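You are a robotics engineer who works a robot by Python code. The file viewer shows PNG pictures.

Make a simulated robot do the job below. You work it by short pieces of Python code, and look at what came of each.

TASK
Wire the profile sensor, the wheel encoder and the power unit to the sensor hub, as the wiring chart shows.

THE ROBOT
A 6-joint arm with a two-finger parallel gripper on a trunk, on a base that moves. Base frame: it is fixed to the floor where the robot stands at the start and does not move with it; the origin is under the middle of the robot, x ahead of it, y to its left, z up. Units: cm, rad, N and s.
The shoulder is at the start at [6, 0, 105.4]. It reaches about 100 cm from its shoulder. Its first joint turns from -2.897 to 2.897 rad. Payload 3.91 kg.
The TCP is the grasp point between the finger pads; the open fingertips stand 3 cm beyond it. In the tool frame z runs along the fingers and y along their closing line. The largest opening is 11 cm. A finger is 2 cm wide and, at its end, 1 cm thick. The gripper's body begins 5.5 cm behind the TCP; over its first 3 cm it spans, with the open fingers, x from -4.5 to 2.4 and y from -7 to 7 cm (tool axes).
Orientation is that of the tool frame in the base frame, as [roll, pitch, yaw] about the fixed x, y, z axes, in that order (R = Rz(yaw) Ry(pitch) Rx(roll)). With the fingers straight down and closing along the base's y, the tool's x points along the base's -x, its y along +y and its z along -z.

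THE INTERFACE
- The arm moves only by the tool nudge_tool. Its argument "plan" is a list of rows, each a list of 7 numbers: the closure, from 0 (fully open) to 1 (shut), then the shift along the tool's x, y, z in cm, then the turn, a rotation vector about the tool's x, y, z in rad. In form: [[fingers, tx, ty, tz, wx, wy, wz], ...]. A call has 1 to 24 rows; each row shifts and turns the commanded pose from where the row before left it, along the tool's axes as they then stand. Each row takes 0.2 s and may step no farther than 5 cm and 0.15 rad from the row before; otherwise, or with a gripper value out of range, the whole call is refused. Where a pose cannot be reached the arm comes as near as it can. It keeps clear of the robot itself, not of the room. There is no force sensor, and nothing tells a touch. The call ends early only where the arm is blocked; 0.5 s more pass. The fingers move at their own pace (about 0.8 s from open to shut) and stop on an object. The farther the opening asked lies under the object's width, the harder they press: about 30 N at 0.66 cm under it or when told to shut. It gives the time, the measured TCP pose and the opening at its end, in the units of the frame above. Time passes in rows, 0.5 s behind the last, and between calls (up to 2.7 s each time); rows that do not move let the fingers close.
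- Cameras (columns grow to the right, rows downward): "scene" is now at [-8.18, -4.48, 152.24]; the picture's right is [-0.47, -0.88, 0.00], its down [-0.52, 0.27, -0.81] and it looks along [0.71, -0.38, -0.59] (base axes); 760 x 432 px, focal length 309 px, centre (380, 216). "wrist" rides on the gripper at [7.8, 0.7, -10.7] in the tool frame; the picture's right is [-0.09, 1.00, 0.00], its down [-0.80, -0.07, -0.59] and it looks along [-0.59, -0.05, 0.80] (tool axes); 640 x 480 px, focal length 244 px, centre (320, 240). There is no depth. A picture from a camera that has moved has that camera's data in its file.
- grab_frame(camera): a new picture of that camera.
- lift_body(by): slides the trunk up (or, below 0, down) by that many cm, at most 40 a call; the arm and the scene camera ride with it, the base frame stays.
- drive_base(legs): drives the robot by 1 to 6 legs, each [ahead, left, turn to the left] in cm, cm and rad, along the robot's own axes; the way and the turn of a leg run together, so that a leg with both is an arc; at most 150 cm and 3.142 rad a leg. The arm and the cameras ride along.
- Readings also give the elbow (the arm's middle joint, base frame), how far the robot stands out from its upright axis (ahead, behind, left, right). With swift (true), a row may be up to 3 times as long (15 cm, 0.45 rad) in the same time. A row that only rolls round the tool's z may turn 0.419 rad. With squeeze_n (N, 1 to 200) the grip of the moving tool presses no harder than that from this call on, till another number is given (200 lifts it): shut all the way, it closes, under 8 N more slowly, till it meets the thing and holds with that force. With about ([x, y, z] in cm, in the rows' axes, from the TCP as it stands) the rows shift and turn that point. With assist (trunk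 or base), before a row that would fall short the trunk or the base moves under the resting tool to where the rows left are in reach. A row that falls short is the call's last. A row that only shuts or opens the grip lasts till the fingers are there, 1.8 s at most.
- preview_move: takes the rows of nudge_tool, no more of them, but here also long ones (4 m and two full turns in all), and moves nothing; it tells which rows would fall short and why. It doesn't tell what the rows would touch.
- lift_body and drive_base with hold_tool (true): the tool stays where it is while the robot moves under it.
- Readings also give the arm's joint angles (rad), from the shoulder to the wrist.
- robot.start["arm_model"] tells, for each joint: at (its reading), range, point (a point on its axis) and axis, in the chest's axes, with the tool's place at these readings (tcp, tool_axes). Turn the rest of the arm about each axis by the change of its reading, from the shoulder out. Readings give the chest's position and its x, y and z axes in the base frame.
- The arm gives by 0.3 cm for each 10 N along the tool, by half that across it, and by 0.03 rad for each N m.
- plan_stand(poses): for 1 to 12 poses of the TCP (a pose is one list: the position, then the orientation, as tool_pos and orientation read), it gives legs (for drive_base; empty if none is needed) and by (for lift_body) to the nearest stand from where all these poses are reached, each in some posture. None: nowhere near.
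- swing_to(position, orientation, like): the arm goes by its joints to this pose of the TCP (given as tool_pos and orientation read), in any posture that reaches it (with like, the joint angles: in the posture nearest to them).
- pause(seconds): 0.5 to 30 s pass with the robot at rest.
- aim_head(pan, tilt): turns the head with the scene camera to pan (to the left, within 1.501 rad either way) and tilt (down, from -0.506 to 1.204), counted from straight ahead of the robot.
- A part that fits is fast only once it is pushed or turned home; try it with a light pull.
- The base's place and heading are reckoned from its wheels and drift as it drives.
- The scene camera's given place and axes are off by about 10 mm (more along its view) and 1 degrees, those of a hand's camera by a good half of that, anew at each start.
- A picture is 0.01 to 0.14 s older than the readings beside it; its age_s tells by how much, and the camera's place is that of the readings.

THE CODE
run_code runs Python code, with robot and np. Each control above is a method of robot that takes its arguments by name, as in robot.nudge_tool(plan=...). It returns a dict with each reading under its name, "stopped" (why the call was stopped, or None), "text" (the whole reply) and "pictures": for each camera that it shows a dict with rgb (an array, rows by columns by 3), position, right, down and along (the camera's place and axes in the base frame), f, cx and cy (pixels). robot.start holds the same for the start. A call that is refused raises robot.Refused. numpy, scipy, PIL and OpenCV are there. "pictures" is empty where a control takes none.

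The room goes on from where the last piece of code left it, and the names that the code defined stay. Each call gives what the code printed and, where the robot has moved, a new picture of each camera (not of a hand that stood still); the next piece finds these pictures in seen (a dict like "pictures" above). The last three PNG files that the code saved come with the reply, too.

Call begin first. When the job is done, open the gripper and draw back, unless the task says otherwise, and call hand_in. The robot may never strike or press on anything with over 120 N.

Request:
begin()

```text
The code runs in /workdir/runs/start0.
t: 0.0
tool_pos: [28.39, 38.82, 121.93]
orientation: [-3.139, -0.001, -3.141]
grip_width: 11.01
joint angles: [-1.192, 0.311, 0.0, 1.271, 0.0, 1.56, 1.192]
elbow: [9.11, 7.67, 148.02]
trunk travel left (down, up): [-46.9, 7.1]
robot x, y, heading: [0.39, 0.12, 0.0]
stands out: [33.1, 28.0, 45.9, 28.0]
chest position: [-0.0, 0.15, 105.42]
chest axes: [[1.0, 0.0, 0.0], [0.0, 1.0, -0.0011], [0.0, 0.0011, 1.0]]
head pan, tilt: [-0.485, 0.63]
at 0 s; pictures: scene, wrist
```

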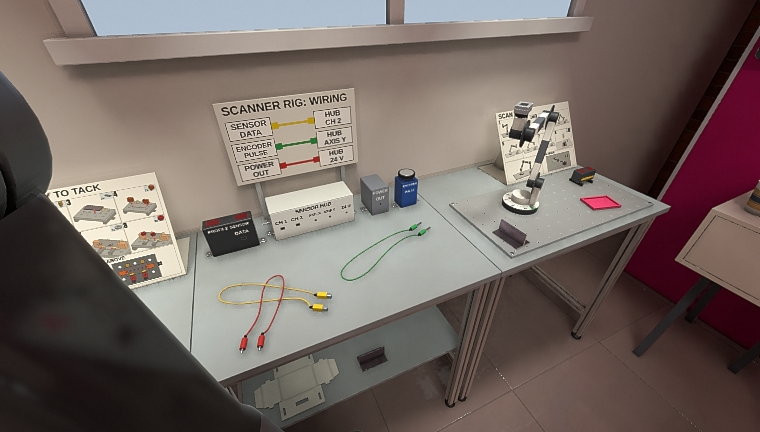

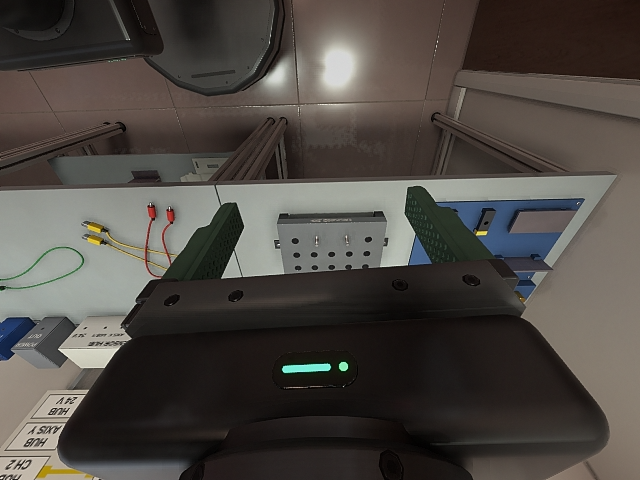

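```python
import json
from PIL import Image
s=robot.start
for k,v in s.items():
    if k not in('pictures',): print(k,':',v)
for c,p in s['pictures'].items():
    print(c,{k:v for k,v in p.items() if k!='rgb'})
im=Image.fromarray(s['pictures']['scene']['rgb'])
im.crop((180,70,460,370)).resize((1120,1200),Image.LANCZOS).save('a.png')
```

```text
stopped : None
text : t: 0.0
tool_pos: [28.39, 38.82, 121.93]
orientation: [-3.139, -0.001, -3.141]
grip_width: 11.01
joint angles: [-1.192, 0.311, 0.0, 1.271, 0.0, 1.56, 1.192]
elbow: [9.11, 7.67, 148.02]
trunk travel left (down, up): [-46.9, 7.1]
robot x, y, heading: [0.39, 0.12, 0.0]
stands out: [33.1, 28.0, 45.9, 28.0]
chest position: [-0.0, 0.15, 105.42]
chest axes: [[1.0, 0.0, 0.0], [0.0, 1.0, -0.0011], [0.0, 0.0011, 1.0]]
head pan, tilt: [-0.485, 0.63]
t : 0.0
tool_pos : [28.39, 38.82, 121.93]
orientation : [-3.139, -0.001, -3.141]
grip_width : 11.01
joint angles : [-1.192, 0.311, 0.0, 1.271, 0.0, 1.56, 1.192]
elbow : [9.11, 7.67, 148.02]
trunk travel left (down, up) : [-46.9, 7.1]
robot x, y, heading : [0.39, 0.12, 0.0]
stands out : [33.1, 28.0, 45.9, 28.0]
chest position : [-0.0, 0.15, 105.42]
chest axes : [[1.0, 0.0, 0.0], [0.0, 1.0, -0.0011], [0.0, 0.0011, 1.0]]
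head pan, tilt : [-0.485, 0.63]
arm_model : {'at': [-1.19119, 0.30997, 0.0, 1.2706, 0.0, 1.5612, 1.19119], 'range': [[-2.86234, 2.86234], [-1.46608, 2.05949], [0.0, 0.0], [0.03491, 2.6529], [-2.86234, 2.86234], [-2.00713, 2.00713], [-3.00197, 3.00197]], 'point': [[6.0, -0.1, -17.99], [6.0, -0.12, 0.01], [7.45, 3.52, 12.3], [9.09, 7.59, 42.5], [13.34, 18.25, 37.4], [28.46, 38.58, 37.18], [28.46, 38.59, 30.18]], 'axis': [[0.0, 0.0011, -1.0], [-0.9288, 0.3705, 0.0004], [0.0, 0.0, 0.0], [-0.9288, 0.3705, 0.0004], [0.3705, 0.9288, -0.0086], [-0.9288, 0.3705, 0.0003], [0.0001, 0.0011, -1.0]], 'slides': [False, False, False, False, False, False, False], 'tcp': [28.46, 38.6, 16.68], 'tool_axes': [[-1.0, 0.0, -0.0001], [0.0, 1.0, 0.0011], [0.0001, 0.0011, -1.0]]}
scene {'position': array([ -8.18,  -4.48, 152.24]), 'right': array([-0.4669, -0.8843,  0.001 ]), 'down': array([-0.521 ,  0.2742, -0.8083]), 'along': array([ 0.7145, -0.3779, -0.5888]), 'f': 309.2, 'cx': 380.0, 'cy': 216.0, 'age_s': 0.034}
wrist {'position': array([ 20.78,  39.63, 132.62]), 'right': array([ 0.0877,  0.9961, -0.0014]), 'down': array([ 0.8015, -0.0698,  0.5939]), 'along': array([ 0.5915, -0.0532, -0.8045]), 'f': 244.3, 'cx': 320.0, 'cy': 240.0, 'age_s': 0.022}
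at 0 s; pictures: a.png
```

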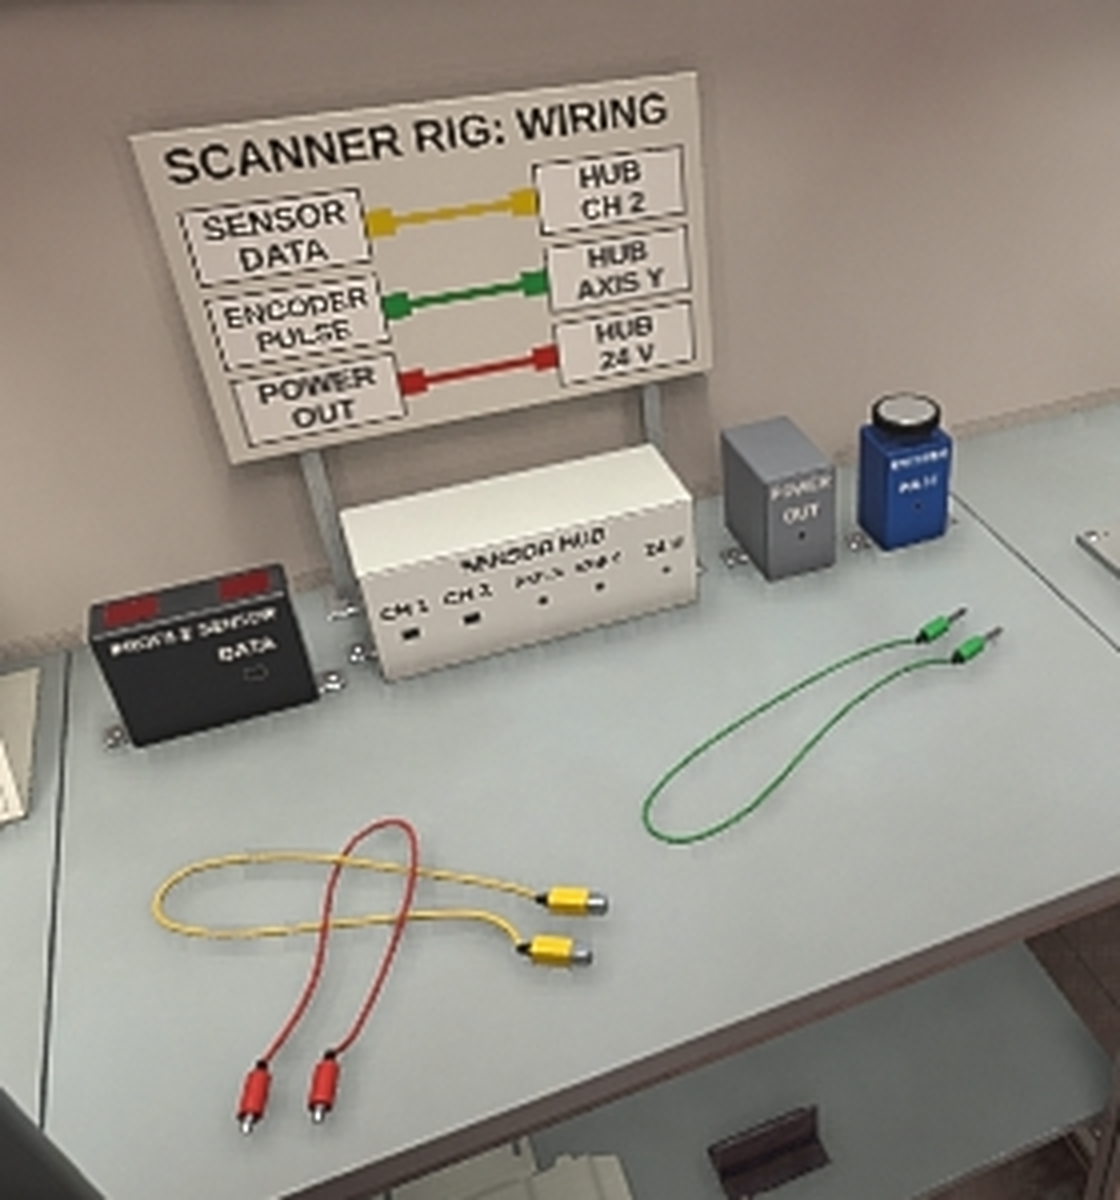

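```python
from scipy.spatial.transform import Rotation as Rot
import cv2
np.set_printoptions(precision=3,suppress=True)
def ray(p,u,v):
    d=np.array(p['along'])+np.array(p['right'])*(u-p['cx'])/p['f']+np.array(p['down'])*(v-p['cy'])/p['f']
    return np.array(p['position'],float),d/np.linalg.norm(d)
def tri(obs):
    A=np.zeros((3,3));b=np.zeros(3);rs=[]
    for p,u,v in obs:
        o,d=ray(p,u,v);M=np.eye(3)-np.outer(d,d);A+=M;b+=M@o;rs.append((o,M))
    X=np.linalg.solve(A,b)
    return X,[round(float(np.linalg.norm(M@(X-o))),2) for o,M in rs]
def onz(p,u,v,z):
    o,d=ray(p,u,v);return o+d*(z-o[2])/d[2]
def proj(p,X):
    q=np.array(X,float)-p['position'];z=q@p['along']
    return np.array([p['cx']+p['f']*(q@p['right'])/z,p['cy']+p['f']*(q@p['down'])/z])
def crop(p,box,name='a.png',k=None):
    im=Image.fromarray(p['rgb'] if isinstance(p,dict) else p).crop(box)
    if k is None:k=max(1,int(1100/max(im.size)))
    im.resize((im.size[0]*k,im.size[1]*k),Image.BICUBIC).save(name);print(name,box,'x',k)
S0=s['pictures']['scene'];W0=s['pictures']['wrist']
for a,b in [((243.7,343.5),(170,214)),((260.7,342),(151.5,211.5)),((322.5,295),(94,239.5)),((318,307.3),(95,228))]:
    print(tri([(S0,*a),(W0,*b)]))
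crop(W0,(0,170,260,400))
```

```text
(array([44.311,  4.442, 85.308]), [1.06, 1.06])
(array([43.138,  0.785, 85.256]), [1.28, 1.28])
(array([ 49.553, -16.859,  85.16 ]), [1.07, 1.07])
(array([ 46.349, -14.483,  85.138]), [1.18, 1.18])
a.png (0, 170, 260, 400) x 4
at 0 s; pictures: a.png
```

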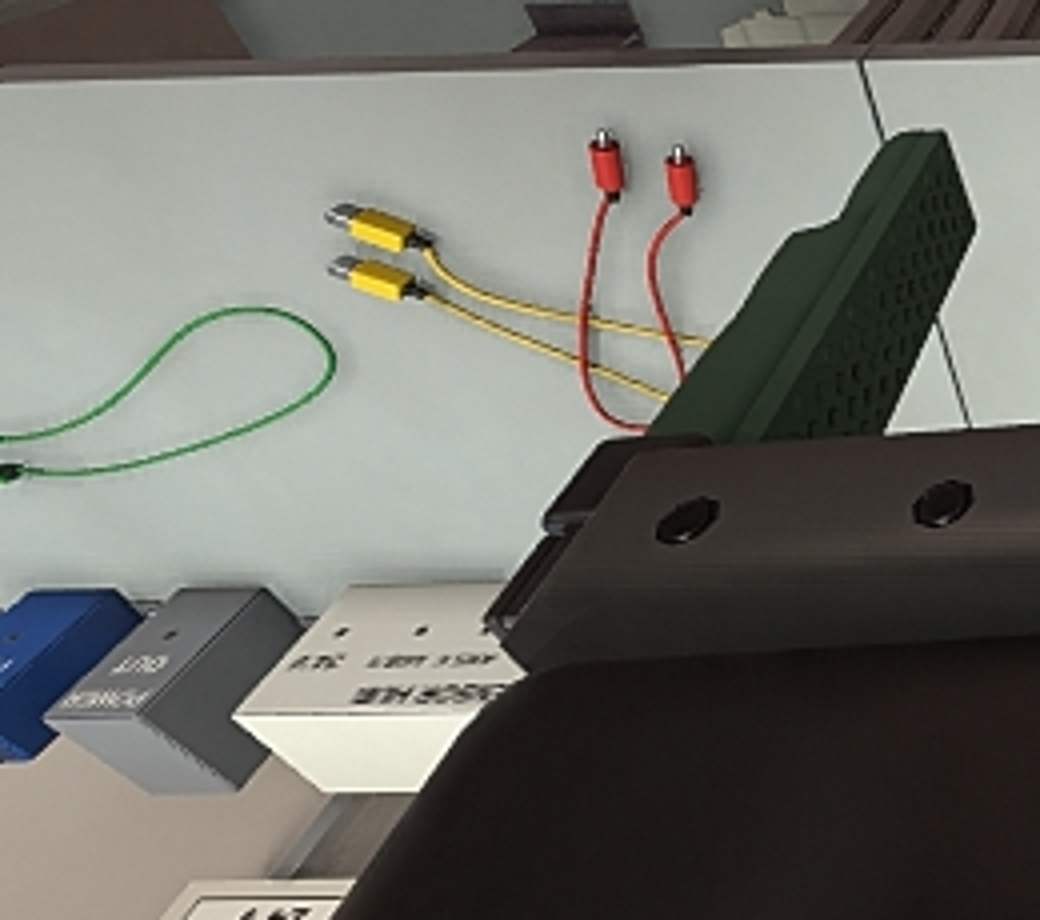

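```python
def c2(x,y): return (180+x/4,70+y/4)
for n,(x,y) in dict(sensL=(137,745),sensR=(318,698),hubL=(390,680),hubR=(695,600),powL=(772,580),powR=(835,565),encL=(885,550),encR=(948,535),g1=(935,628),g2=(970,650),gl=(650,830),yl=(158,905),rl=(400,822),edge1=(290,1198),edge2=(1118,880)).items():
    print(n,onz(S0,*c2(x,y),84.5))
print(tri([(S0,*c2(667,570)),(W0,341/4,170+632/4)]))
print(tri([(S0,*c2(802,536)),(W0,170/4,170+635/4)]))
print(tri([(S0,*c2(692,497)),(W0,235/4,170+716/4)]))
print(tri([(S0,*c2(695,600)),(W0,345/4,170+587/4)]))
```

```text
sensL [79.301  8.378 84.5  ]
sensR [78.416 -5.297 84.5  ]
hubL [ 77.95  -11.076  84.5  ]
hubR [ 76.294 -38.306  84.5  ]
powL [ 75.801 -45.938  84.5  ]
powR [ 75.184 -52.332  84.5  ]
encL [ 75.131 -57.835  84.5  ]
encR [ 74.481 -64.666  84.5  ]
g1 [ 62.583 -55.459  84.5  ]
g2 [ 58.566 -56.461  84.5  ]
gl [ 52.133 -24.007  84.5  ]
yl [61.47  8.43 84.5 ]
rl [61.432 -8.04  84.5  ]
edge1 [36.163  3.923 84.5  ]
edge2 [ 32.513 -51.227  84.5  ]
(array([ 78.495, -36.369,  88.467]), [1.15, 1.15])
(array([ 77.989, -49.878,  88.264]), [1.17, 1.17])
(array([ 79.046, -39.462,  94.816]), [0.98, 0.98])
(array([ 77.866, -38.651,  84.751]), [1.18, 1.18])
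at 0 s; pictures: none, as the robot has not moved
```

```python
for uv in [(2,190.5),(216,185),(400,181),(612,175)]: print(onz(W0,*uv,84.5))
r=robot.aim_head(pan=-1.2,tilt=1.1);print(r['text'])
```

```text
[ 37.199 -30.003  84.5  ]
[39.96  15.943 84.5  ]
[42.428 54.336 84.5  ]
[44.889 97.321 84.5  ]
t: 1.5
tool_pos: [28.41, 38.81, 121.92]
orientation: [-3.139, -0.001, -3.141]
grip_width: 11.01
joint angles: [-1.19, 0.311, 0.0, 1.271, 0.0, 1.562, 1.19]
elbow: [9.11, 7.67, 148.02]
trunk travel left (down, up): [-46.9, 7.1]
robot x, y, heading: [0.39, 0.12, 0.0]
stands out: [33.1, 28.0, 45.9, 28.0]
chest position: [-0.0, 0.15, 105.42]
chest axes: [[1.0, 0.0, 0.0], [0.0, 1.0, -0.0011], [0.0, 0.0011, 1.0]]
head pan, tilt: [-1.203, 1.101]
at 1 s; pictures: scene, wrist
```

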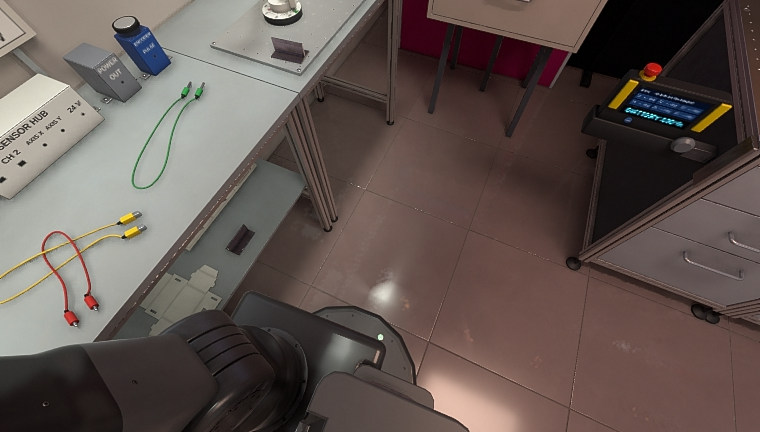

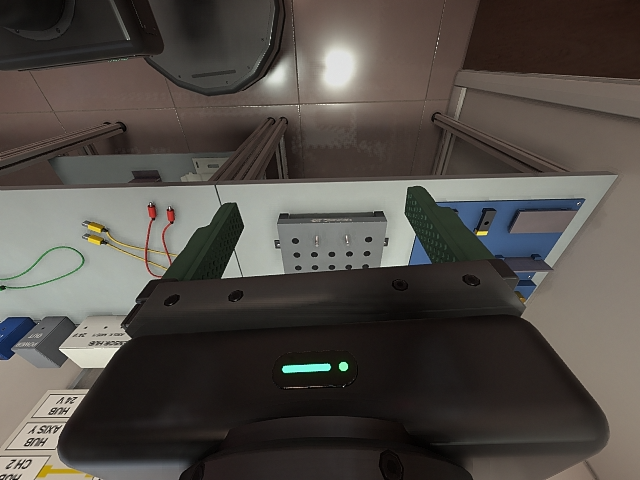

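```python
r=robot.drive_base(legs=[[-0.7,-27,-0.06]]);print(r['text'])
r=robot.aim_head(pan=0,tilt=0.8);print(r['text'])
```

```text
t: 3.7
tool_pos: [29.33, 10.28, 122.11]
orientation: [-3.139, -0.002, 3.085]
grip_width: 11.01
joint angles: [-1.192, 0.311, 0.0, 1.269, 0.0, 1.562, 1.192]
elbow: [8.32, -19.79, 147.89]
trunk travel left (down, up): [-46.9, 7.1]
robot x, y, heading: [-1.41, -26.78, -0.064]
stands out: [33.1, 28.0, 45.9, 28.0]
chest position: [-1.16, -26.79, 105.38]
chest axes: [[0.9983, -0.0578, 0.0], [0.0578, 0.9983, -0.001], [0.0001, 0.001, 1.0]]
head pan, tilt: [-1.203, 1.101]
t: 5.5
tool_pos: [29.34, 10.28, 122.1]
orientation: [-3.139, -0.002, 3.085]
grip_width: 11.01
joint angles: [-1.192, 0.311, 0.0, 1.269, 0.0, 1.562, 1.192]
elbow: [8.32, -19.79, 147.89]
trunk travel left (down, up): [-46.9, 7.1]
robot x, y, heading: [-1.41, -26.8, -0.064]
stands out: [33.1, 28.0, 45.9, 28.0]
chest position: [-1.16, -26.79, 105.38]
chest axes: [[0.9983, -0.0578, 0.0], [0.0578, 0.9983, -0.0011], [0.0001, 0.0011, 1.0]]
head pan, tilt: [-0.002, 0.799]
at 5 s; pictures: scene, wrist
```

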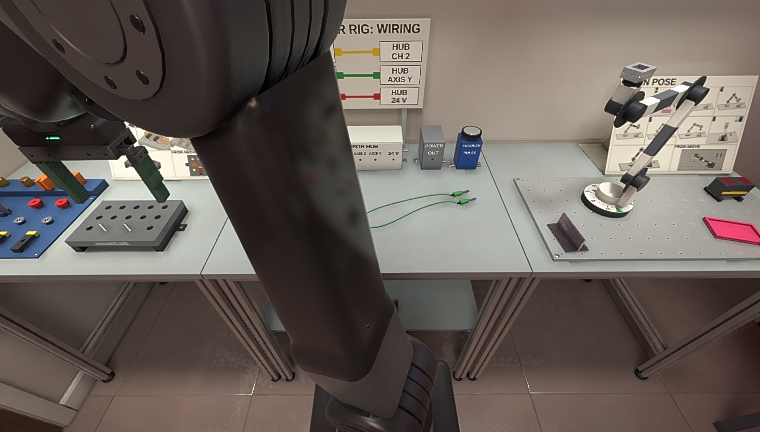

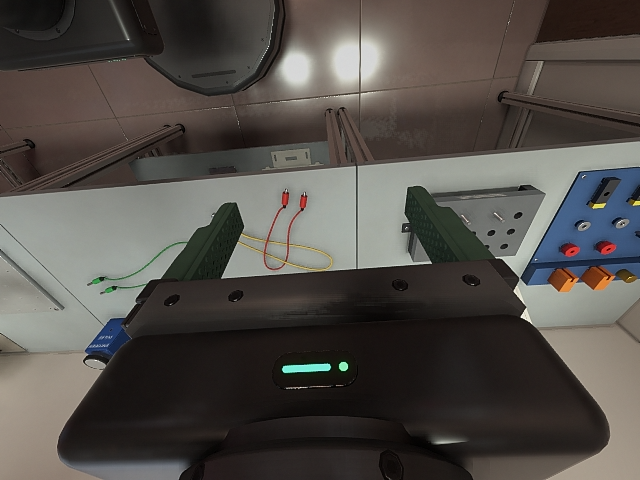

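```python
import pickle
def Rof(r): return Rot.from_euler('xyz',r['orientation']).as_matrix()
def RT(psi,th,roll=0):
    d=np.array([np.cos(psi),np.sin(psi),0]);ez=np.array([0,0,1.])
    z=np.sin(th)*d-np.cos(th)*ez;x=-np.cos(th)*d-np.sin(th)*ez
    R=np.c_[x,np.cross(z,x),z]
    return Rot.from_rotvec(d*roll).as_matrix()@R
class St: pass
C=St();C.p=np.array(r['tool_pos']);C.R=Rof(r);C.g=0.0;C.r=r
LOG=[]
def rows_to(p0,R0,p1,R1,g,step=3.0,astep=0.12):
    rv=Rot.from_matrix(R0.T@R1).as_rotvec()
    n=max(1,int(np.ceil(max(np.linalg.norm(p1-p0)/step,np.linalg.norm(rv)/astep))))
    rows=[];R=R0.copy();dR=Rot.from_rotvec(rv/n).as_matrix()
    for i in range(n):
        rows.append([float(g)]+list(map(float,R.T@(p1-p0)/n))+list(map(float,rv/n)));R=R@dR
    return rows
def report(r):
    pm=np.array(r['tool_pos']);e=Rot.from_matrix(Rof(r)@C.R.T).as_rotvec()
    print('t',r['t'],'pos',pm,'meas-cmd',pm-C.p,e,'w',r['grip_width'],'q',r['joint angles'],'STOP '+str(r['stopped']) if r['stopped'] else '')
def go(p=None,R=None,g=None,step=3.0,astep=0.12,quiet=False,**kw):
    p=C.p.copy() if p is None else np.array(p,float);R=C.R.copy() if R is None else R
    if g is not None:C.g=g
    rows=rows_to(C.p,C.R,p,R,C.g,step,astep)
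    for i in range(0,len(rows),24):
        r=robot.nudge_tool(plan=rows[i:i+24],**kw);C.r=r
        if r['stopped']:
            print(r['text']);C.p=np.array(r['tool_pos']);C.R=Rof(r);raise RuntimeError('stopped: '+str(r['stopped']))
    C.p=p;C.R=R
    if not quiet:report(r)
    return r
def prev(p,R):
    rows=rows_to(C.p,C.R,np.array(p,float),R,C.g,20,0.6);print(robot.preview_move(plan=rows)['text'])
V={}
def snap(name,cam='wrist'):
    r=robot.grab_frame(camera=cam);p=dict(r['pictures'][cam]);p['cp']=C.p.copy();p['cR']=C.R.copy()
    p['mp']=np.array(C.r['tool_pos']);p['mR']=Rof(C.r);p['q']=C.r['joint angles'];p['w']=C.r['grip_width']
    V[name]=p;Image.fromarray(p['rgb']).save('/tmp/%s.jpg'%name,quality=95);return p
PSI=-0.06
prev([55,-30,105],RT(PSI,0.8))
r=go([45,-15,118],RT(PSI,0.3));r=go([55,-30,105],RT(PSI,0.8))
print(r.keys(), r['pictures'].keys())
p=snap('v0')
```

```text
would fall short: row 3 (row 3: the arm can't take that pose from this posture; short by 3.9 cm and 0.07 rad; the last pose is in reach with the trunk moved by -5.0 cm; with assist the robot looks for a place from which the rows are in reach)
t 8.2 pos [ 44.99 -14.98 117.92] meas-cmd [-0.01  0.02 -0.08] [-0.001 -0.003 -0.001] w 11.01 q [-0.585, 0.148, 0.0, 1.634, -0.185, 1.112, 0.649] 
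t 10.8 pos [ 53.68 -27.85 106.83] meas-cmd [-1.32  2.15  1.83] [ 0.002  0.07  -0.006] w 11.01 q [-0.12, 0.342, 0.0, 2.044, -1.255, 0.091, 1.347] 
dict_keys(['stopped', 'text', 't', 'tool_pos', 'orientation', 'grip_width', 'joint angles', 'elbow', 'out of reach, approached as far as the arm can', "joints allow a turn about the tool's z of", 'trunk travel left (down, up)', 'robot x, y, heading', 'stands out', 'chest position', 'chest axes', 'head pan, tilt', 'pictures']) dict_keys([])
at 11 s; pictures: scene, wrist
```

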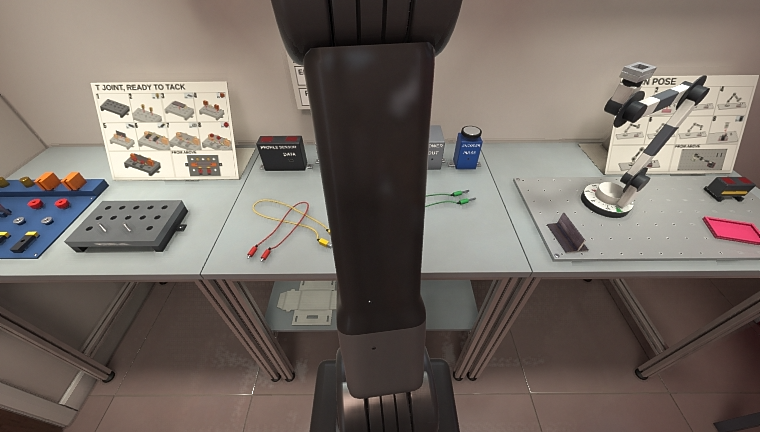

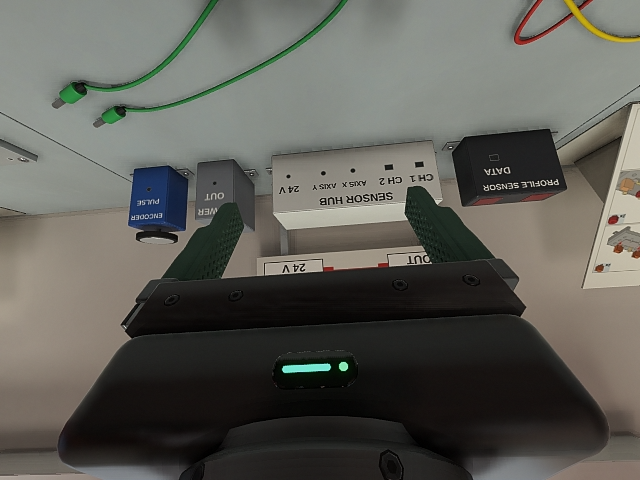

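```python
print(r['text'])
AM=s['arm_model']
def fk(q,r=None):
    r=r or C.r
    T=np.eye(4)
    for i in range(7):
        a=np.array(AM['axis'][i],float)
        if np.linalg.norm(a)<0.5: continue
        a/=np.linalg.norm(a);pt=np.array(AM['point'][i]);Ri=Rot.from_rotvec(a*(q[i]-AM['at'][i])).as_matrix()
        Ti=np.eye(4);Ti[:3,:3]=Ri;Ti[:3,3]=pt-Ri@pt;T=T@Ti
    Rc=np.array(r['chest axes']).T;pc=np.array(r['chest position'])
    return pc+Rc@(T[:3,:3]@AM['tcp']+T[:3,3]),Rc@T[:3,:3]@np.array(AM['tool_axes']).T
print(fk(r['joint angles']),Rof(r))
print(np.array(r['chest axes']))
```

```text
t: 10.8
tool_pos: [53.68, -27.85, 106.83]
orientation: [-3.138, 0.73, 3.078]
grip_width: 11.01
joint angles: [-0.12, 0.342, 0.0, 2.044, -1.255, 0.091, 1.347]
elbow: [14.42, -26.39, 147.67]
out of reach, approached as far as the arm can: row 7 (row 7: the arm can't take that pose from this posture; short by 0.4 cm and 0.017 rad)
joints allow a turn about the tool's z of: [1.745, -4.538]
trunk travel left (down, up): [-46.9, 7.1]
robot x, y, heading: [-1.41, -26.79, -0.064]
stands out: [57.8, 28.0, 28.0, 28.0]
chest position: [-1.15, -26.81, 105.32]
chest axes: [[0.9983, -0.0579, -0.0006], [0.0579, 0.9983, -0.0001], [0.0006, 0.0, 1.0]]
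head pan, tilt: [-0.002, 0.799]
(array([ 53.815, -28.037, 106.846]), array([[-0.743,  0.065,  0.666],
       [ 0.047,  0.998, -0.044],
       [-0.668, -0.001, -0.745]])) [[-0.744  0.066  0.665]
 [ 0.047  0.998 -0.046]
 [-0.667 -0.003 -0.745]]
[[ 0.998 -0.058 -0.001]
 [ 0.058  0.998 -0.   ]
 [ 0.001  0.     1.   ]]
at 11 s; pictures: none, as the robot has not moved
```

```python
from scipy.optimize import least_squares
IDX=[0,1,3,4,5,6];RNG=np.array(AM['range'])
def ik(p,R,q0=None,dz=0):
    q=np.array(q0 if q0 is not None else C.r['joint angles'],float)
    def f(x):
        q[IDX]=x;pp,RR=fk(q);return np.r_[(pp+[0,0,dz]-p)/20,Rot.from_matrix(RR@R.T).as_rotvec()]
    so=least_squares(f,q[IDX].copy(),method='lm');q[IDX]=so.x
    return q,so.cost
def path_q(poses,q0=None,dz=0,p0=None,R0=None,verbose=True):
    q=np.array(q0 if q0 is not None else C.r['joint angles'],float);p0=C.p if p0 is None else p0;R0=C.R if R0 is None else R0
    Q=[];bad=0
    for p1,R1 in poses:
        p1=np.array(p1,float);rv=Rot.from_matrix(R0.T@R1).as_rotvec();n=max(1,int(np.ceil(max(np.linalg.norm(p1-p0)/3,np.linalg.norm(rv)/0.12))))
        for i in range(1,n+1):
            q,c=ik(p0+(p1-p0)*i/n,R0@Rot.from_rotvec(rv*i/n).as_matrix(),q,dz);Q.append(q.copy());bad=max(bad,c)
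        p0,R0=p1,R1
    Q=np.array(Q);marg=np.minimum(Q-RNG[:,0],RNG[:,1]-Q)[:,IDX].min(0)
    if verbose:print('end q',Q[-1][IDX],'margin',marg,'min|q5|',np.abs(Q[:,5]).min().round(2),'res',round(bad,6))
    return Q,marg,bad
def go(p=None,R=None,g=None,step=3.0,astep=0.12,quiet=False,check=True,**kw):
    p=C.p.copy() if p is None else np.array(p,float);R=C.R.copy() if R is None else R
    if check:
        Q,marg,bad=path_q([(p,R)],verbose=False)
        if marg.min()<0.03 or bad>1e-6 or np.abs(Q[:,5]).min()<0.15:
            path_q([(p,R)]);raise RuntimeError('path check failed')
    if g is not None:C.g=g
    rows=rows_to(C.p,C.R,p,R,C.g,step,astep)
    for i in range(0,len(rows),24):
        r=robot.nudge_tool(plan=rows[i:i+24],**kw);C.r=r
        if r['stopped'] or any('out of reach' in k for k in r):
            print(r['text']);C.p=np.array(r['tool_pos']);C.R=Rof(r);raise RuntimeError('stopped: '+str(r['stopped']))
    C.p=p;C.R=R
    if not quiet:report(r)
    return r
def sync(r=None):
    if r is not None:C.r=r
    C.p=np.array(C.r['tool_pos']);C.R=Rof(C.r)
sync()
qn=[0,0.6,0,1.5,0,0.6,0]
for dz in (0,-10,-20):
  for th in (0.2,0.35,0.5):
    print(dz,th,[np.round(ik(np.array(P),RT(PSI,th),qn,dz)[0][[1,3,5]],2).tolist() for P in ([75,-30,91],[74,-62,91],[60,-35,95],[50,-20,97])])
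r=go([50,-22,112],RT(PSI,0.4),check=False)
```

```text
0 0.2 [[1.06, 0.94, 0.94], [1.25, 0.52, 1.18], [0.74, 1.47, 0.73], [0.54, 1.78, 0.64]]
0 0.35 [[1.02, 1.08, 0.7], [1.18, 0.68, 0.96], [0.7, 1.57, 0.51], [0.52, 1.91, 0.42]]
0 0.5 [[0.99, 1.2, 0.46], [1.13, 0.8, 0.75], [0.69, 1.68, 0.28], [0.51, 2.09, 0.18]]
-10 0.2 [[0.95, 0.86, 1.13], [1.16, 0.42, 1.37], [0.6, 1.38, 0.97], [0.37, 1.66, 0.92]]
-10 0.35 [[0.89, 1.01, 0.9], [1.08, 0.6, 1.13], [0.55, 1.48, 0.76], [0.33, 1.77, 0.73]]
-10 0.5 [[0.85, 1.14, 0.66], [1.02, 0.74, 0.92], [0.51, 1.59, 0.54], [0.3, 1.9, 0.53]]
-20 0.2 [[0.88, 0.71, 1.35], [1.15, 0.18, 1.63], [0.5, 1.22, 1.22], [0.27, 1.48, 1.2]]
-20 0.35 [[0.81, 0.87, 1.12], [1.03, 0.43, 1.36], [0.44, 1.33, 1.02], [0.21, 1.59, 1.02]]
-20 0.5 [[0.75, 1.02, 0.88], [0.95, 0.6, 1.13], [0.39, 1.44, 0.81], [0.17, 1.7, 0.84]]
t 12.4 pos [ 49.84 -22.19 112.14] meas-cmd [-0.16 -0.19  0.14] [0.01  0.002 0.004] w 11.01 q [-0.372, 0.237, 0.0, 1.73, -0.185, 0.806, 0.475]
at 12 s; pictures: scene, wrist
```

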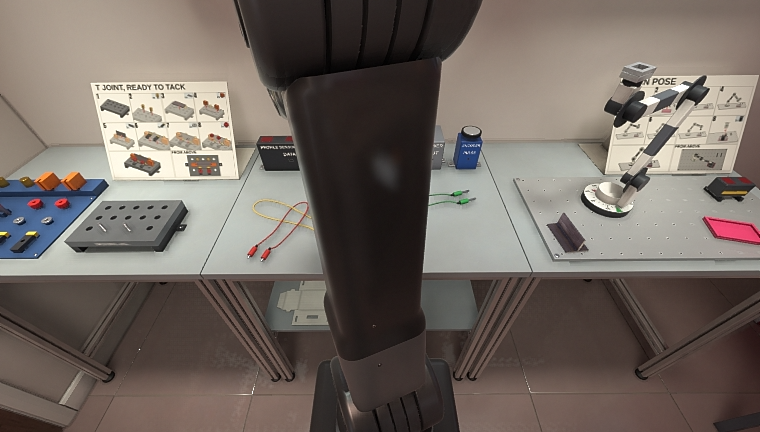

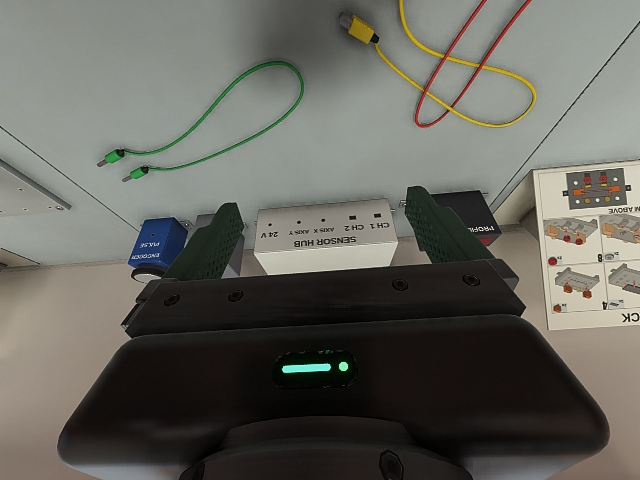

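```python
r=robot.lift_body(by=-10,hold_tool=True);print(r['text']);sync(r)
go([66,-32,97],RT(PSI,0.55));p=snap('h0')
crop(p,(160,60,520,300))
```

```text
t: 14.5
tool_pos: [50.03, -22.15, 112.06]
orientation: [3.131, 0.397, 3.081]
grip_width: 11.01
joint angles: [-0.37, 0.155, 0.0, 1.518, -0.148, 1.096, 0.414]
elbow: [6.25, -26.8, 139.01]
trunk travel left (down, up): [-36.9, 17.1]
robot x, y, heading: [-1.41, -26.79, -0.064]
stands out: [53.0, 28.0, 28.0, 28.0]
chest position: [-1.24, -26.9, 95.45]
chest axes: [[0.9983, -0.0578, -0.0004], [0.0578, 0.9983, -0.0002], [0.0004, 0.0002, 1.0]]
head pan, tilt: [-0.002, 0.799]
t 16.8 pos [ 66.1  -32.1   96.96] meas-cmd [ 0.1  -0.1  -0.04] [-0.002  0.     0.001] w 11.01 q [-0.103, 0.59, 0.0, 1.428, -0.105, 0.576, 0.176] 
a.png (160, 60, 520, 300) x 3
at 17 s; pictures: scene, wrist, a.png
```

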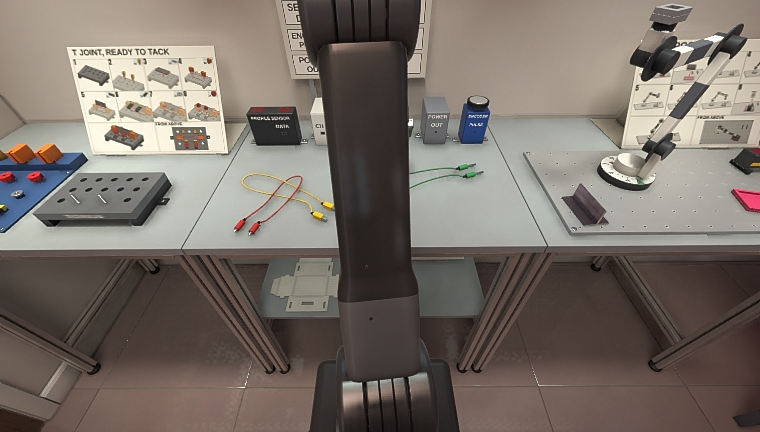

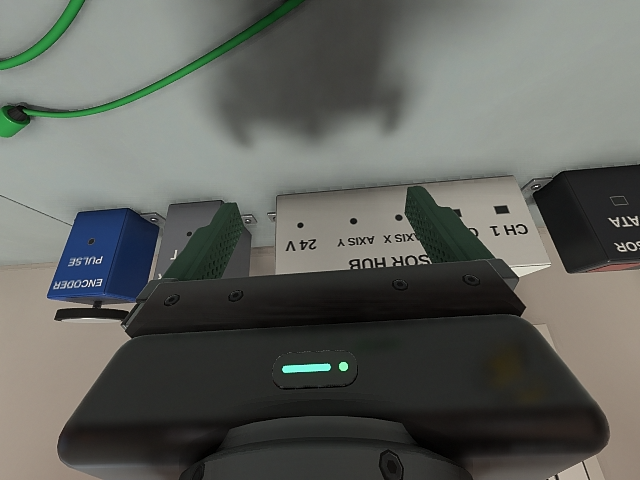

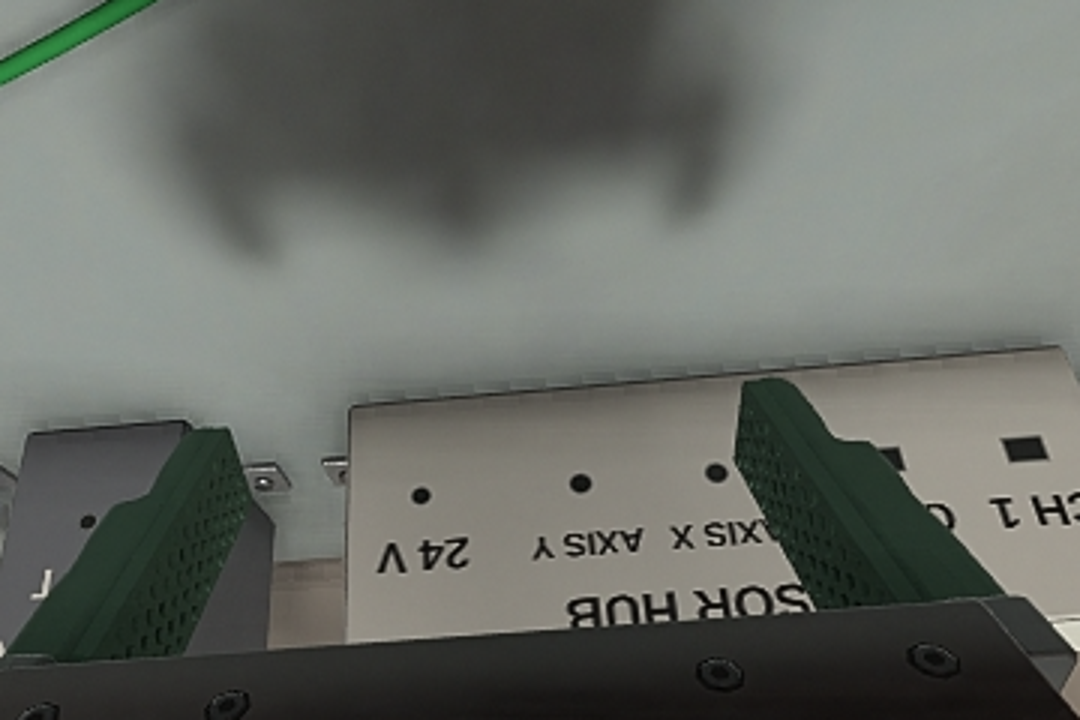

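```python
a=dict(V24=(288.5,176),AY=(323,173.5),AX=(353,170.5),CH1=(419,164.5),POW=(214.5,183),ENC=(149.5,188),DAT=(493.5,157.5))
b=dict(V24=(300.3,225),AY=(353.5,221),AX=(398.7,217.5),CH1=(501,209.5),POW=(189.3,233.7),ENC=(91.5,241.5),DAT=(618,201))
H={}
for k in a:
    H[k],e=tri([(V['v0'],*a[k]),(V['h0'],*b[k])]);print(k,H[k],e)
p=V['h0'];print({k:v for k,v in p.items() if k!='rgb'})
Rc=np.c_[p['right'],p['down'],p['along']]
print(p['mR'].T@(p['position']-p['mp']),p['mR'].T@Rc)
```

```text
V24 [ 79.341 -35.858  89.737] [0.01, 0.01]
AY [ 78.618 -29.746  90.302] [0.06, 0.06]
AX [ 79.42  -24.715  89.993] [0.03, 0.03]
CH1 [ 79.905 -13.841  89.995] [0.03, 0.03]
POW [ 78.205 -48.901  90.037] [0.03, 0.03]
ENC [ 76.69  -60.026  90.468] [0.04, 0.04]
DAT [80.539 -1.998 89.962] [0.02, 0.02]
{'position': array([ 54.13, -30.62, 102.13]), 'right': array([0.135, 0.99 , 0.042]), 'down': array([ 0.367, -0.09 ,  0.926]), 'along': array([ 0.92 , -0.11 , -0.376]), 'f': 244.3, 'cx': 320.0, 'cy': 240.0, 'age_s': 0.017, 'cp': array([ 66., -32.,  97.]), 'cR': array([[-0.851,  0.06 ,  0.522],
       [ 0.051,  0.998, -0.031],
       [-0.523,  0.   , -0.853]]), 'mp': array([ 66.1 , -32.1 ,  96.96]), 'mR': array([[-0.851,  0.059,  0.522],
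       [ 0.049,  0.998, -0.033],
       [-0.523, -0.002, -0.853]]), 'q': [-0.103, 0.59, 0.0, 1.428, -0.105, 0.576, 0.176], 'w': 11.01}
[  7.558   0.761 -10.7  ] [[-0.089 -0.801 -0.592]
 [ 0.996 -0.07  -0.055]
 [ 0.002 -0.595  0.804]]
at 17 s; pictures: none, as the robot has not moved
```

```python
poses=[([68,-30,94],RT(PSI,0.35)),([66,-22,95],RT(PSI-0.5,0.4)),([68,-18,94],RT(PSI,0.35)),([68,-4,94],RT(PSI,0.35)),([64,-10,98],RT(PSI+0.4,0.4)),
([62,-22,102],RT(PSI,0.6,0.3)),([62,-34,102],RT(PSI,0.6,-0.3)),([65,-40,95],RT(PSI+0.5,0.4)),([67,-36,94],RT(PSI,0.35)),([66,-48,94],RT(PSI,0.35)),([65,-59,94],RT(PSI,0.35)),([62,-50,97],RT(PSI-0.45,0.5)),([64,-42,96],RT(PSI,0.7)),([58,-30,100],RT(PSI,0.15))]
Q,m,bad=path_q(poses)
for i,(P,R) in enumerate(poses):
    go(P,R);snap('c%d'%i)
def sheet(names,name='a.png',cols=3,box=(0,0,640,300),k=1):
    ims=[Image.fromarray(V[n]['rgb']).crop(box) for n in names];w,h=ims[0].size;w*=k;h*=k
    S=Image.new('RGB',(w*cols,h*((len(ims)+cols-1)//cols)))
    for i,im in enumerate(ims):S.paste(im.resize((w,h),Image.BICUBIC),(w*(i%cols),h*(i//cols)))
    S.save(name)
sheet(['c%d'%i for i in range(14)])
```

```text
end q [-0.138  0.511  1.353 -0.024  1.128  0.149] margin [2.301 1.238 0.975 2.23  0.879 1.949] min|q5| 0.38 res 0.0
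t 17.6 pos [ 68.06 -29.92  94.14] meas-cmd [0.06 0.08 0.14] [-0.004  0.    -0.001] w 11.01 q [-0.133, 0.709, 0.0, 1.25, -0.068, 0.834, 0.171] 
t 19.0 pos [ 65.89 -22.15  94.96] meas-cmd [-0.11 -0.15 -0.04] [-0.009 -0.004 -0.003] w 11.01 q [-0.34, 0.688, 0.0, 1.335, -0.4, 0.881, 1.063] 
t 20.5 pos [ 68.01 -18.04  93.88] meas-cmd [ 0.01 -0.04 -0.12] [-0.004 -0.001 -0.   ] w 11.01 q [-0.34, 0.728, 0.0, 1.243, -0.161, 0.846, 0.429] 
t 22.6 pos [68.03 -4.29 93.82] meas-cmd [ 0.03 -0.29 -0.18] [-0.007  0.    -0.001] w 11.01 q [-0.555, 0.812, 0.0, 1.108, -0.236, 0.935, 0.672] 
t 23.9 pos [ 64.03 -10.28  97.96] meas-cmd [ 0.03 -0.28 -0.04] [-0.01   0.001  0.005] w 11.01 q [-0.45, 0.618, 0.0, 1.293, -0.037, 0.834, 0.066] 
t 26.0 pos [ 61.94 -22.08 102.07] meas-cmd [-0.06 -0.08  0.07] [-0.004 -0.002  0.001] w 11.01 q [-0.216, 0.428, 0.0, 1.497, 0.211, 0.572, 0.169] 
t 27.6 pos [ 62.07 -34.14 102.11] meas-cmd [ 0.07 -0.14  0.11] [-0.01  -0.003  0.005] w 11.01 q [-0.147, 0.457, 0.0, 1.606, -0.639, 0.585, 0.499] 
t 29.0 pos [ 65.03 -40.28  95.11] meas-cmd [ 0.03 -0.28  0.11] [-0.004 -0.003  0.001] w 11.01 q [0.127, 0.675, 0.0, 1.222, 0.284, 0.929, -0.763] 
t 30.5 pos [ 67.03 -36.25  94.05] meas-cmd [ 0.03 -0.25  0.05] [-0.005 -0.001 -0.002] w 11.01 q [-0.023, 0.7, 0.0, 1.26, -0.017, 0.827, 0.035] 
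t 32.0 pos [ 65.99 -48.13  94.16] meas-cmd [-0.01 -0.13  0.16] [-0.003 -0.003  0.001] w 11.01 q [0.19, 0.738, 0.0, 1.169, 0.079, 0.888, -0.23] 
t 34.0 pos [ 65.17 -59.02  93.99] meas-cmd [ 0.17 -0.02 -0.01] [-0.004 -0.001 -0.   ] w 11.01 q [0.368, 0.82, 0.0, 1.011, 0.145, 0.983, -0.429] 
t 35.4 pos [ 61.96 -50.06  97.07] meas-cmd [-0.04 -0.06  0.07] [-0.009 -0.001  0.   ] w 11.01 q [0.173, 0.602, 0.0, 1.41, -0.229, 0.654, 0.426] 
t 37.3 pos [ 63.94 -41.96  96.03] meas-cmd [-0.06  0.04  0.03] [-0.007  0.     0.001] w 11.01 q [0.103, 0.567, 0.0, 1.503, 0.162, 0.377, -0.232] 
t 38.7 pos [ 57.97 -30.19 100.03] meas-cmd [-0.03 -0.19  0.03] [-0.006 -0.002 -0.003] w 11.01 q [-0.136, 0.508, 0.0, 1.358, -0.03, 1.126, 0.15]
at 39 s; pictures: scene, wrist, a.png
```

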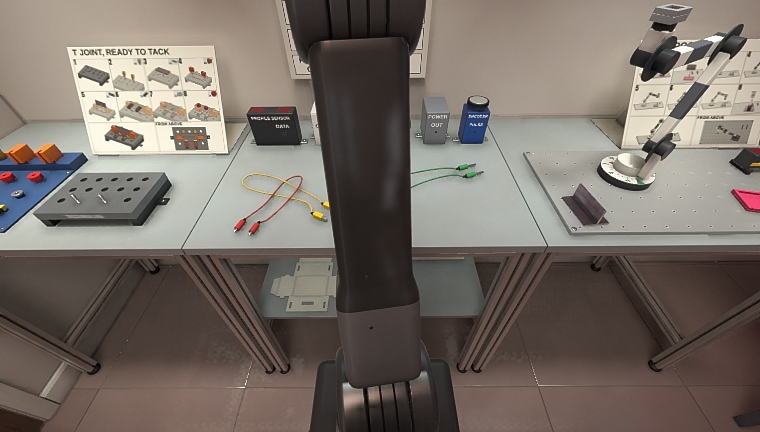

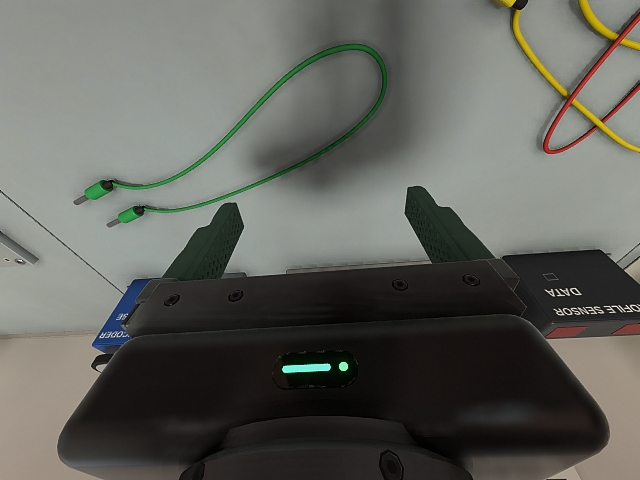

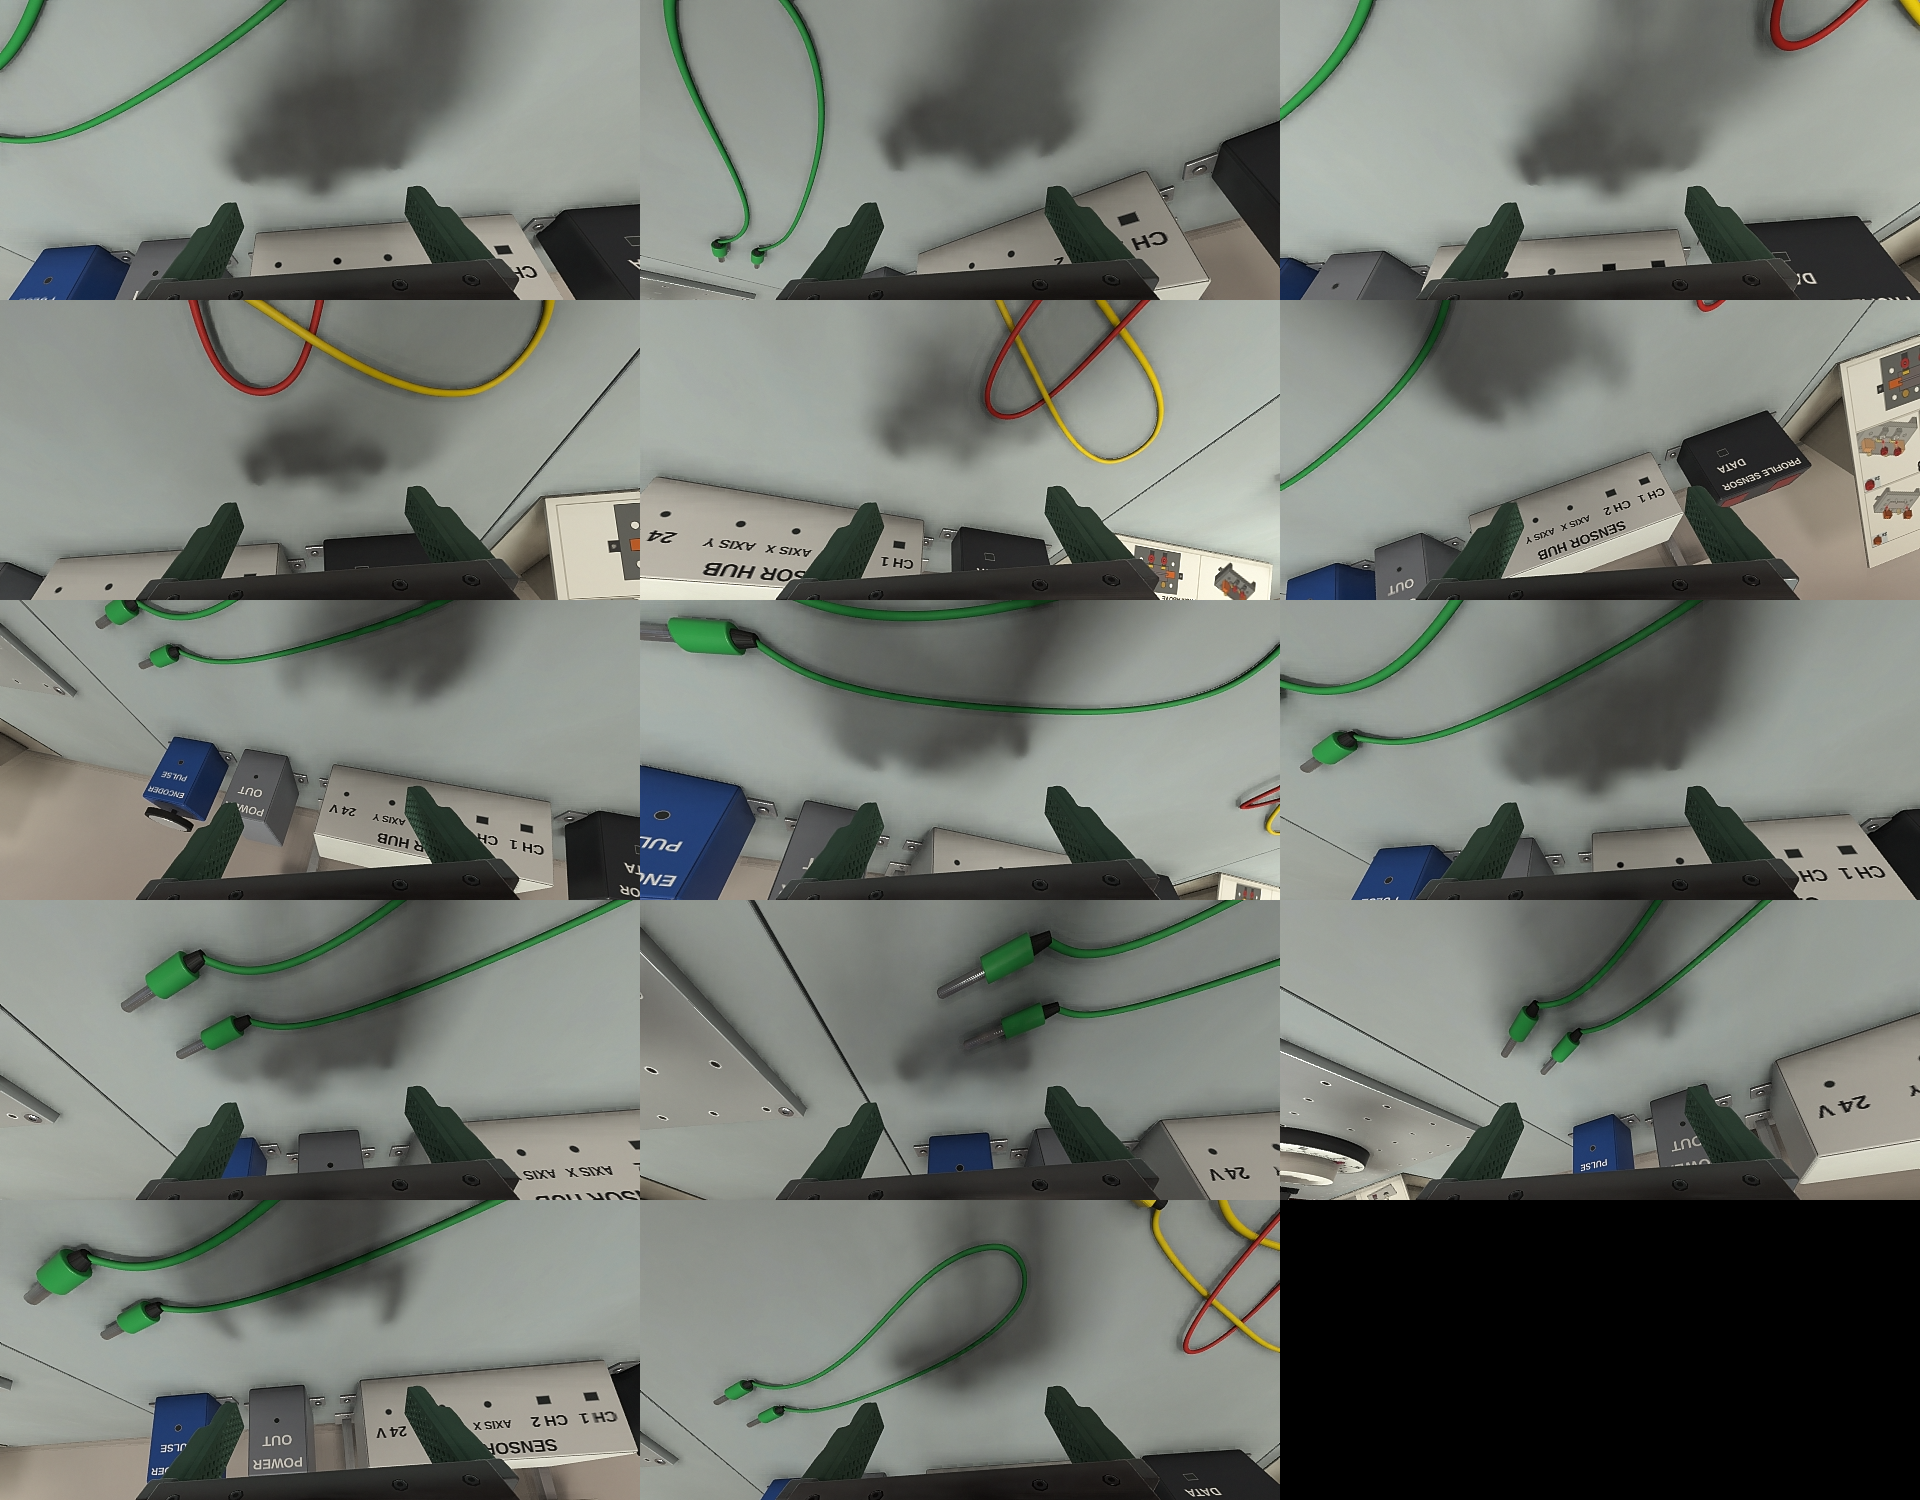

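```python
from scipy import ndimage as ndi
H['CH2']=np.array([79.65,-18.5,90.0]);H['AY']=np.array([79.3,-29.8,90.0])
GM=np.zeros((480,640),np.uint8)
cv2.fillPoly(GM,[np.array([(120,325),(148,280),(160,278),(195,228),(210,222),(222,202),(237,201),(245,228),(222,276),(430,262),(403,214),(407,184),(424,185),(439,204),(453,207),(497,257),(505,257),(527,310),(615,430),(615,480),(55,480),(55,440)])],1)
def blob(p,uv,win=11,mask=GM,tol=7):
    g=p['rgb'].astype(float).mean(2);u0,v0=int(round(uv[0])),int(round(uv[1]))
    if u0<win+6 or v0<win+6 or u0>633-win or v0>473-win or (mask is not None and mask[v0,u0]): return None
    W=win+5;sub=g[v0-W:v0+W+1,u0-W:u0+W+1];m=mask[v0-W:v0+W+1,u0-W:u0+W+1]>0 if mask is not None else np.zeros_like(sub,bool)
    bg=np.median(sub[~m]);yy,xx=np.mgrid[-W:W+1,-W:W+1]
    sm=ndi.gaussian_filter(sub,1.0);near=(xx**2+yy**2<=tol**2)&~m
    i=np.unravel_index(np.argmin(np.where(near,sm,999)),sub.shape);lo=sm[i]
    if lo>0.72*bg: return None
    lab,n=ndi.label(sub<(bg+lo)/2);
    if lab[i]==0:return None
    reg=ndi.binary_fill_holes(lab==lab[i]);d=ndi.binary_dilation(reg,iterations=2)
    if (d&m).any() or d[0].any() or d[-1].any() or d[:,0].any() or d[:,-1].any() or reg.sum()<5: return None
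    ring=ndi.binary_dilation(d,iterations=1)&~d;bg=np.median(sub[ring]);lo=np.median(sub[ndi.binary_erosion(reg)]) if ndi.binary_erosion(reg).any() else lo
    w=np.clip((bg-sub)/(bg-lo),0,1)*ndi.binary_dilation(reg,iterations=1)
    return np.array([u0+(w*xx).sum()/w.sum()+0.5,v0+(w*yy).sum()/w.sum()+0.5,w.sum()])
names=['h0']+['c%d'%i for i in range(14)]
OBS=[];tiles=[]
for n in names:
    p=V[n];row=[]
    for k in ['V24','AY','AX','CH2','CH1','POW','ENC','DAT']:
        uv=proj(p,H[k]);b=blob(p,uv) if k not in('DAT',) else None
        c=b[:2] if b is not None else uv
        t=np.array(Image.fromarray(p['rgb']).crop((int(c[0])-14,int(c[1])-14,int(c[0])+14,int(c[1])+14)).resize((112,112),Image.BICUBIC))
        if b is not None:
            OBS.append((n,k,b[0],b[1]));cv2.circle(t,(int((b[0]-int(c[0])+14)*4),int((b[1]-int(c[1])+14)*4)),2,(255,0,0),-1)
        row.append(t)
    tiles.append(np.vstack(row))
Image.fromarray(np.hstack(tiles)).save('a.png');print(len(OBS))
```

```text
48
at 39 s; pictures: a.png
```

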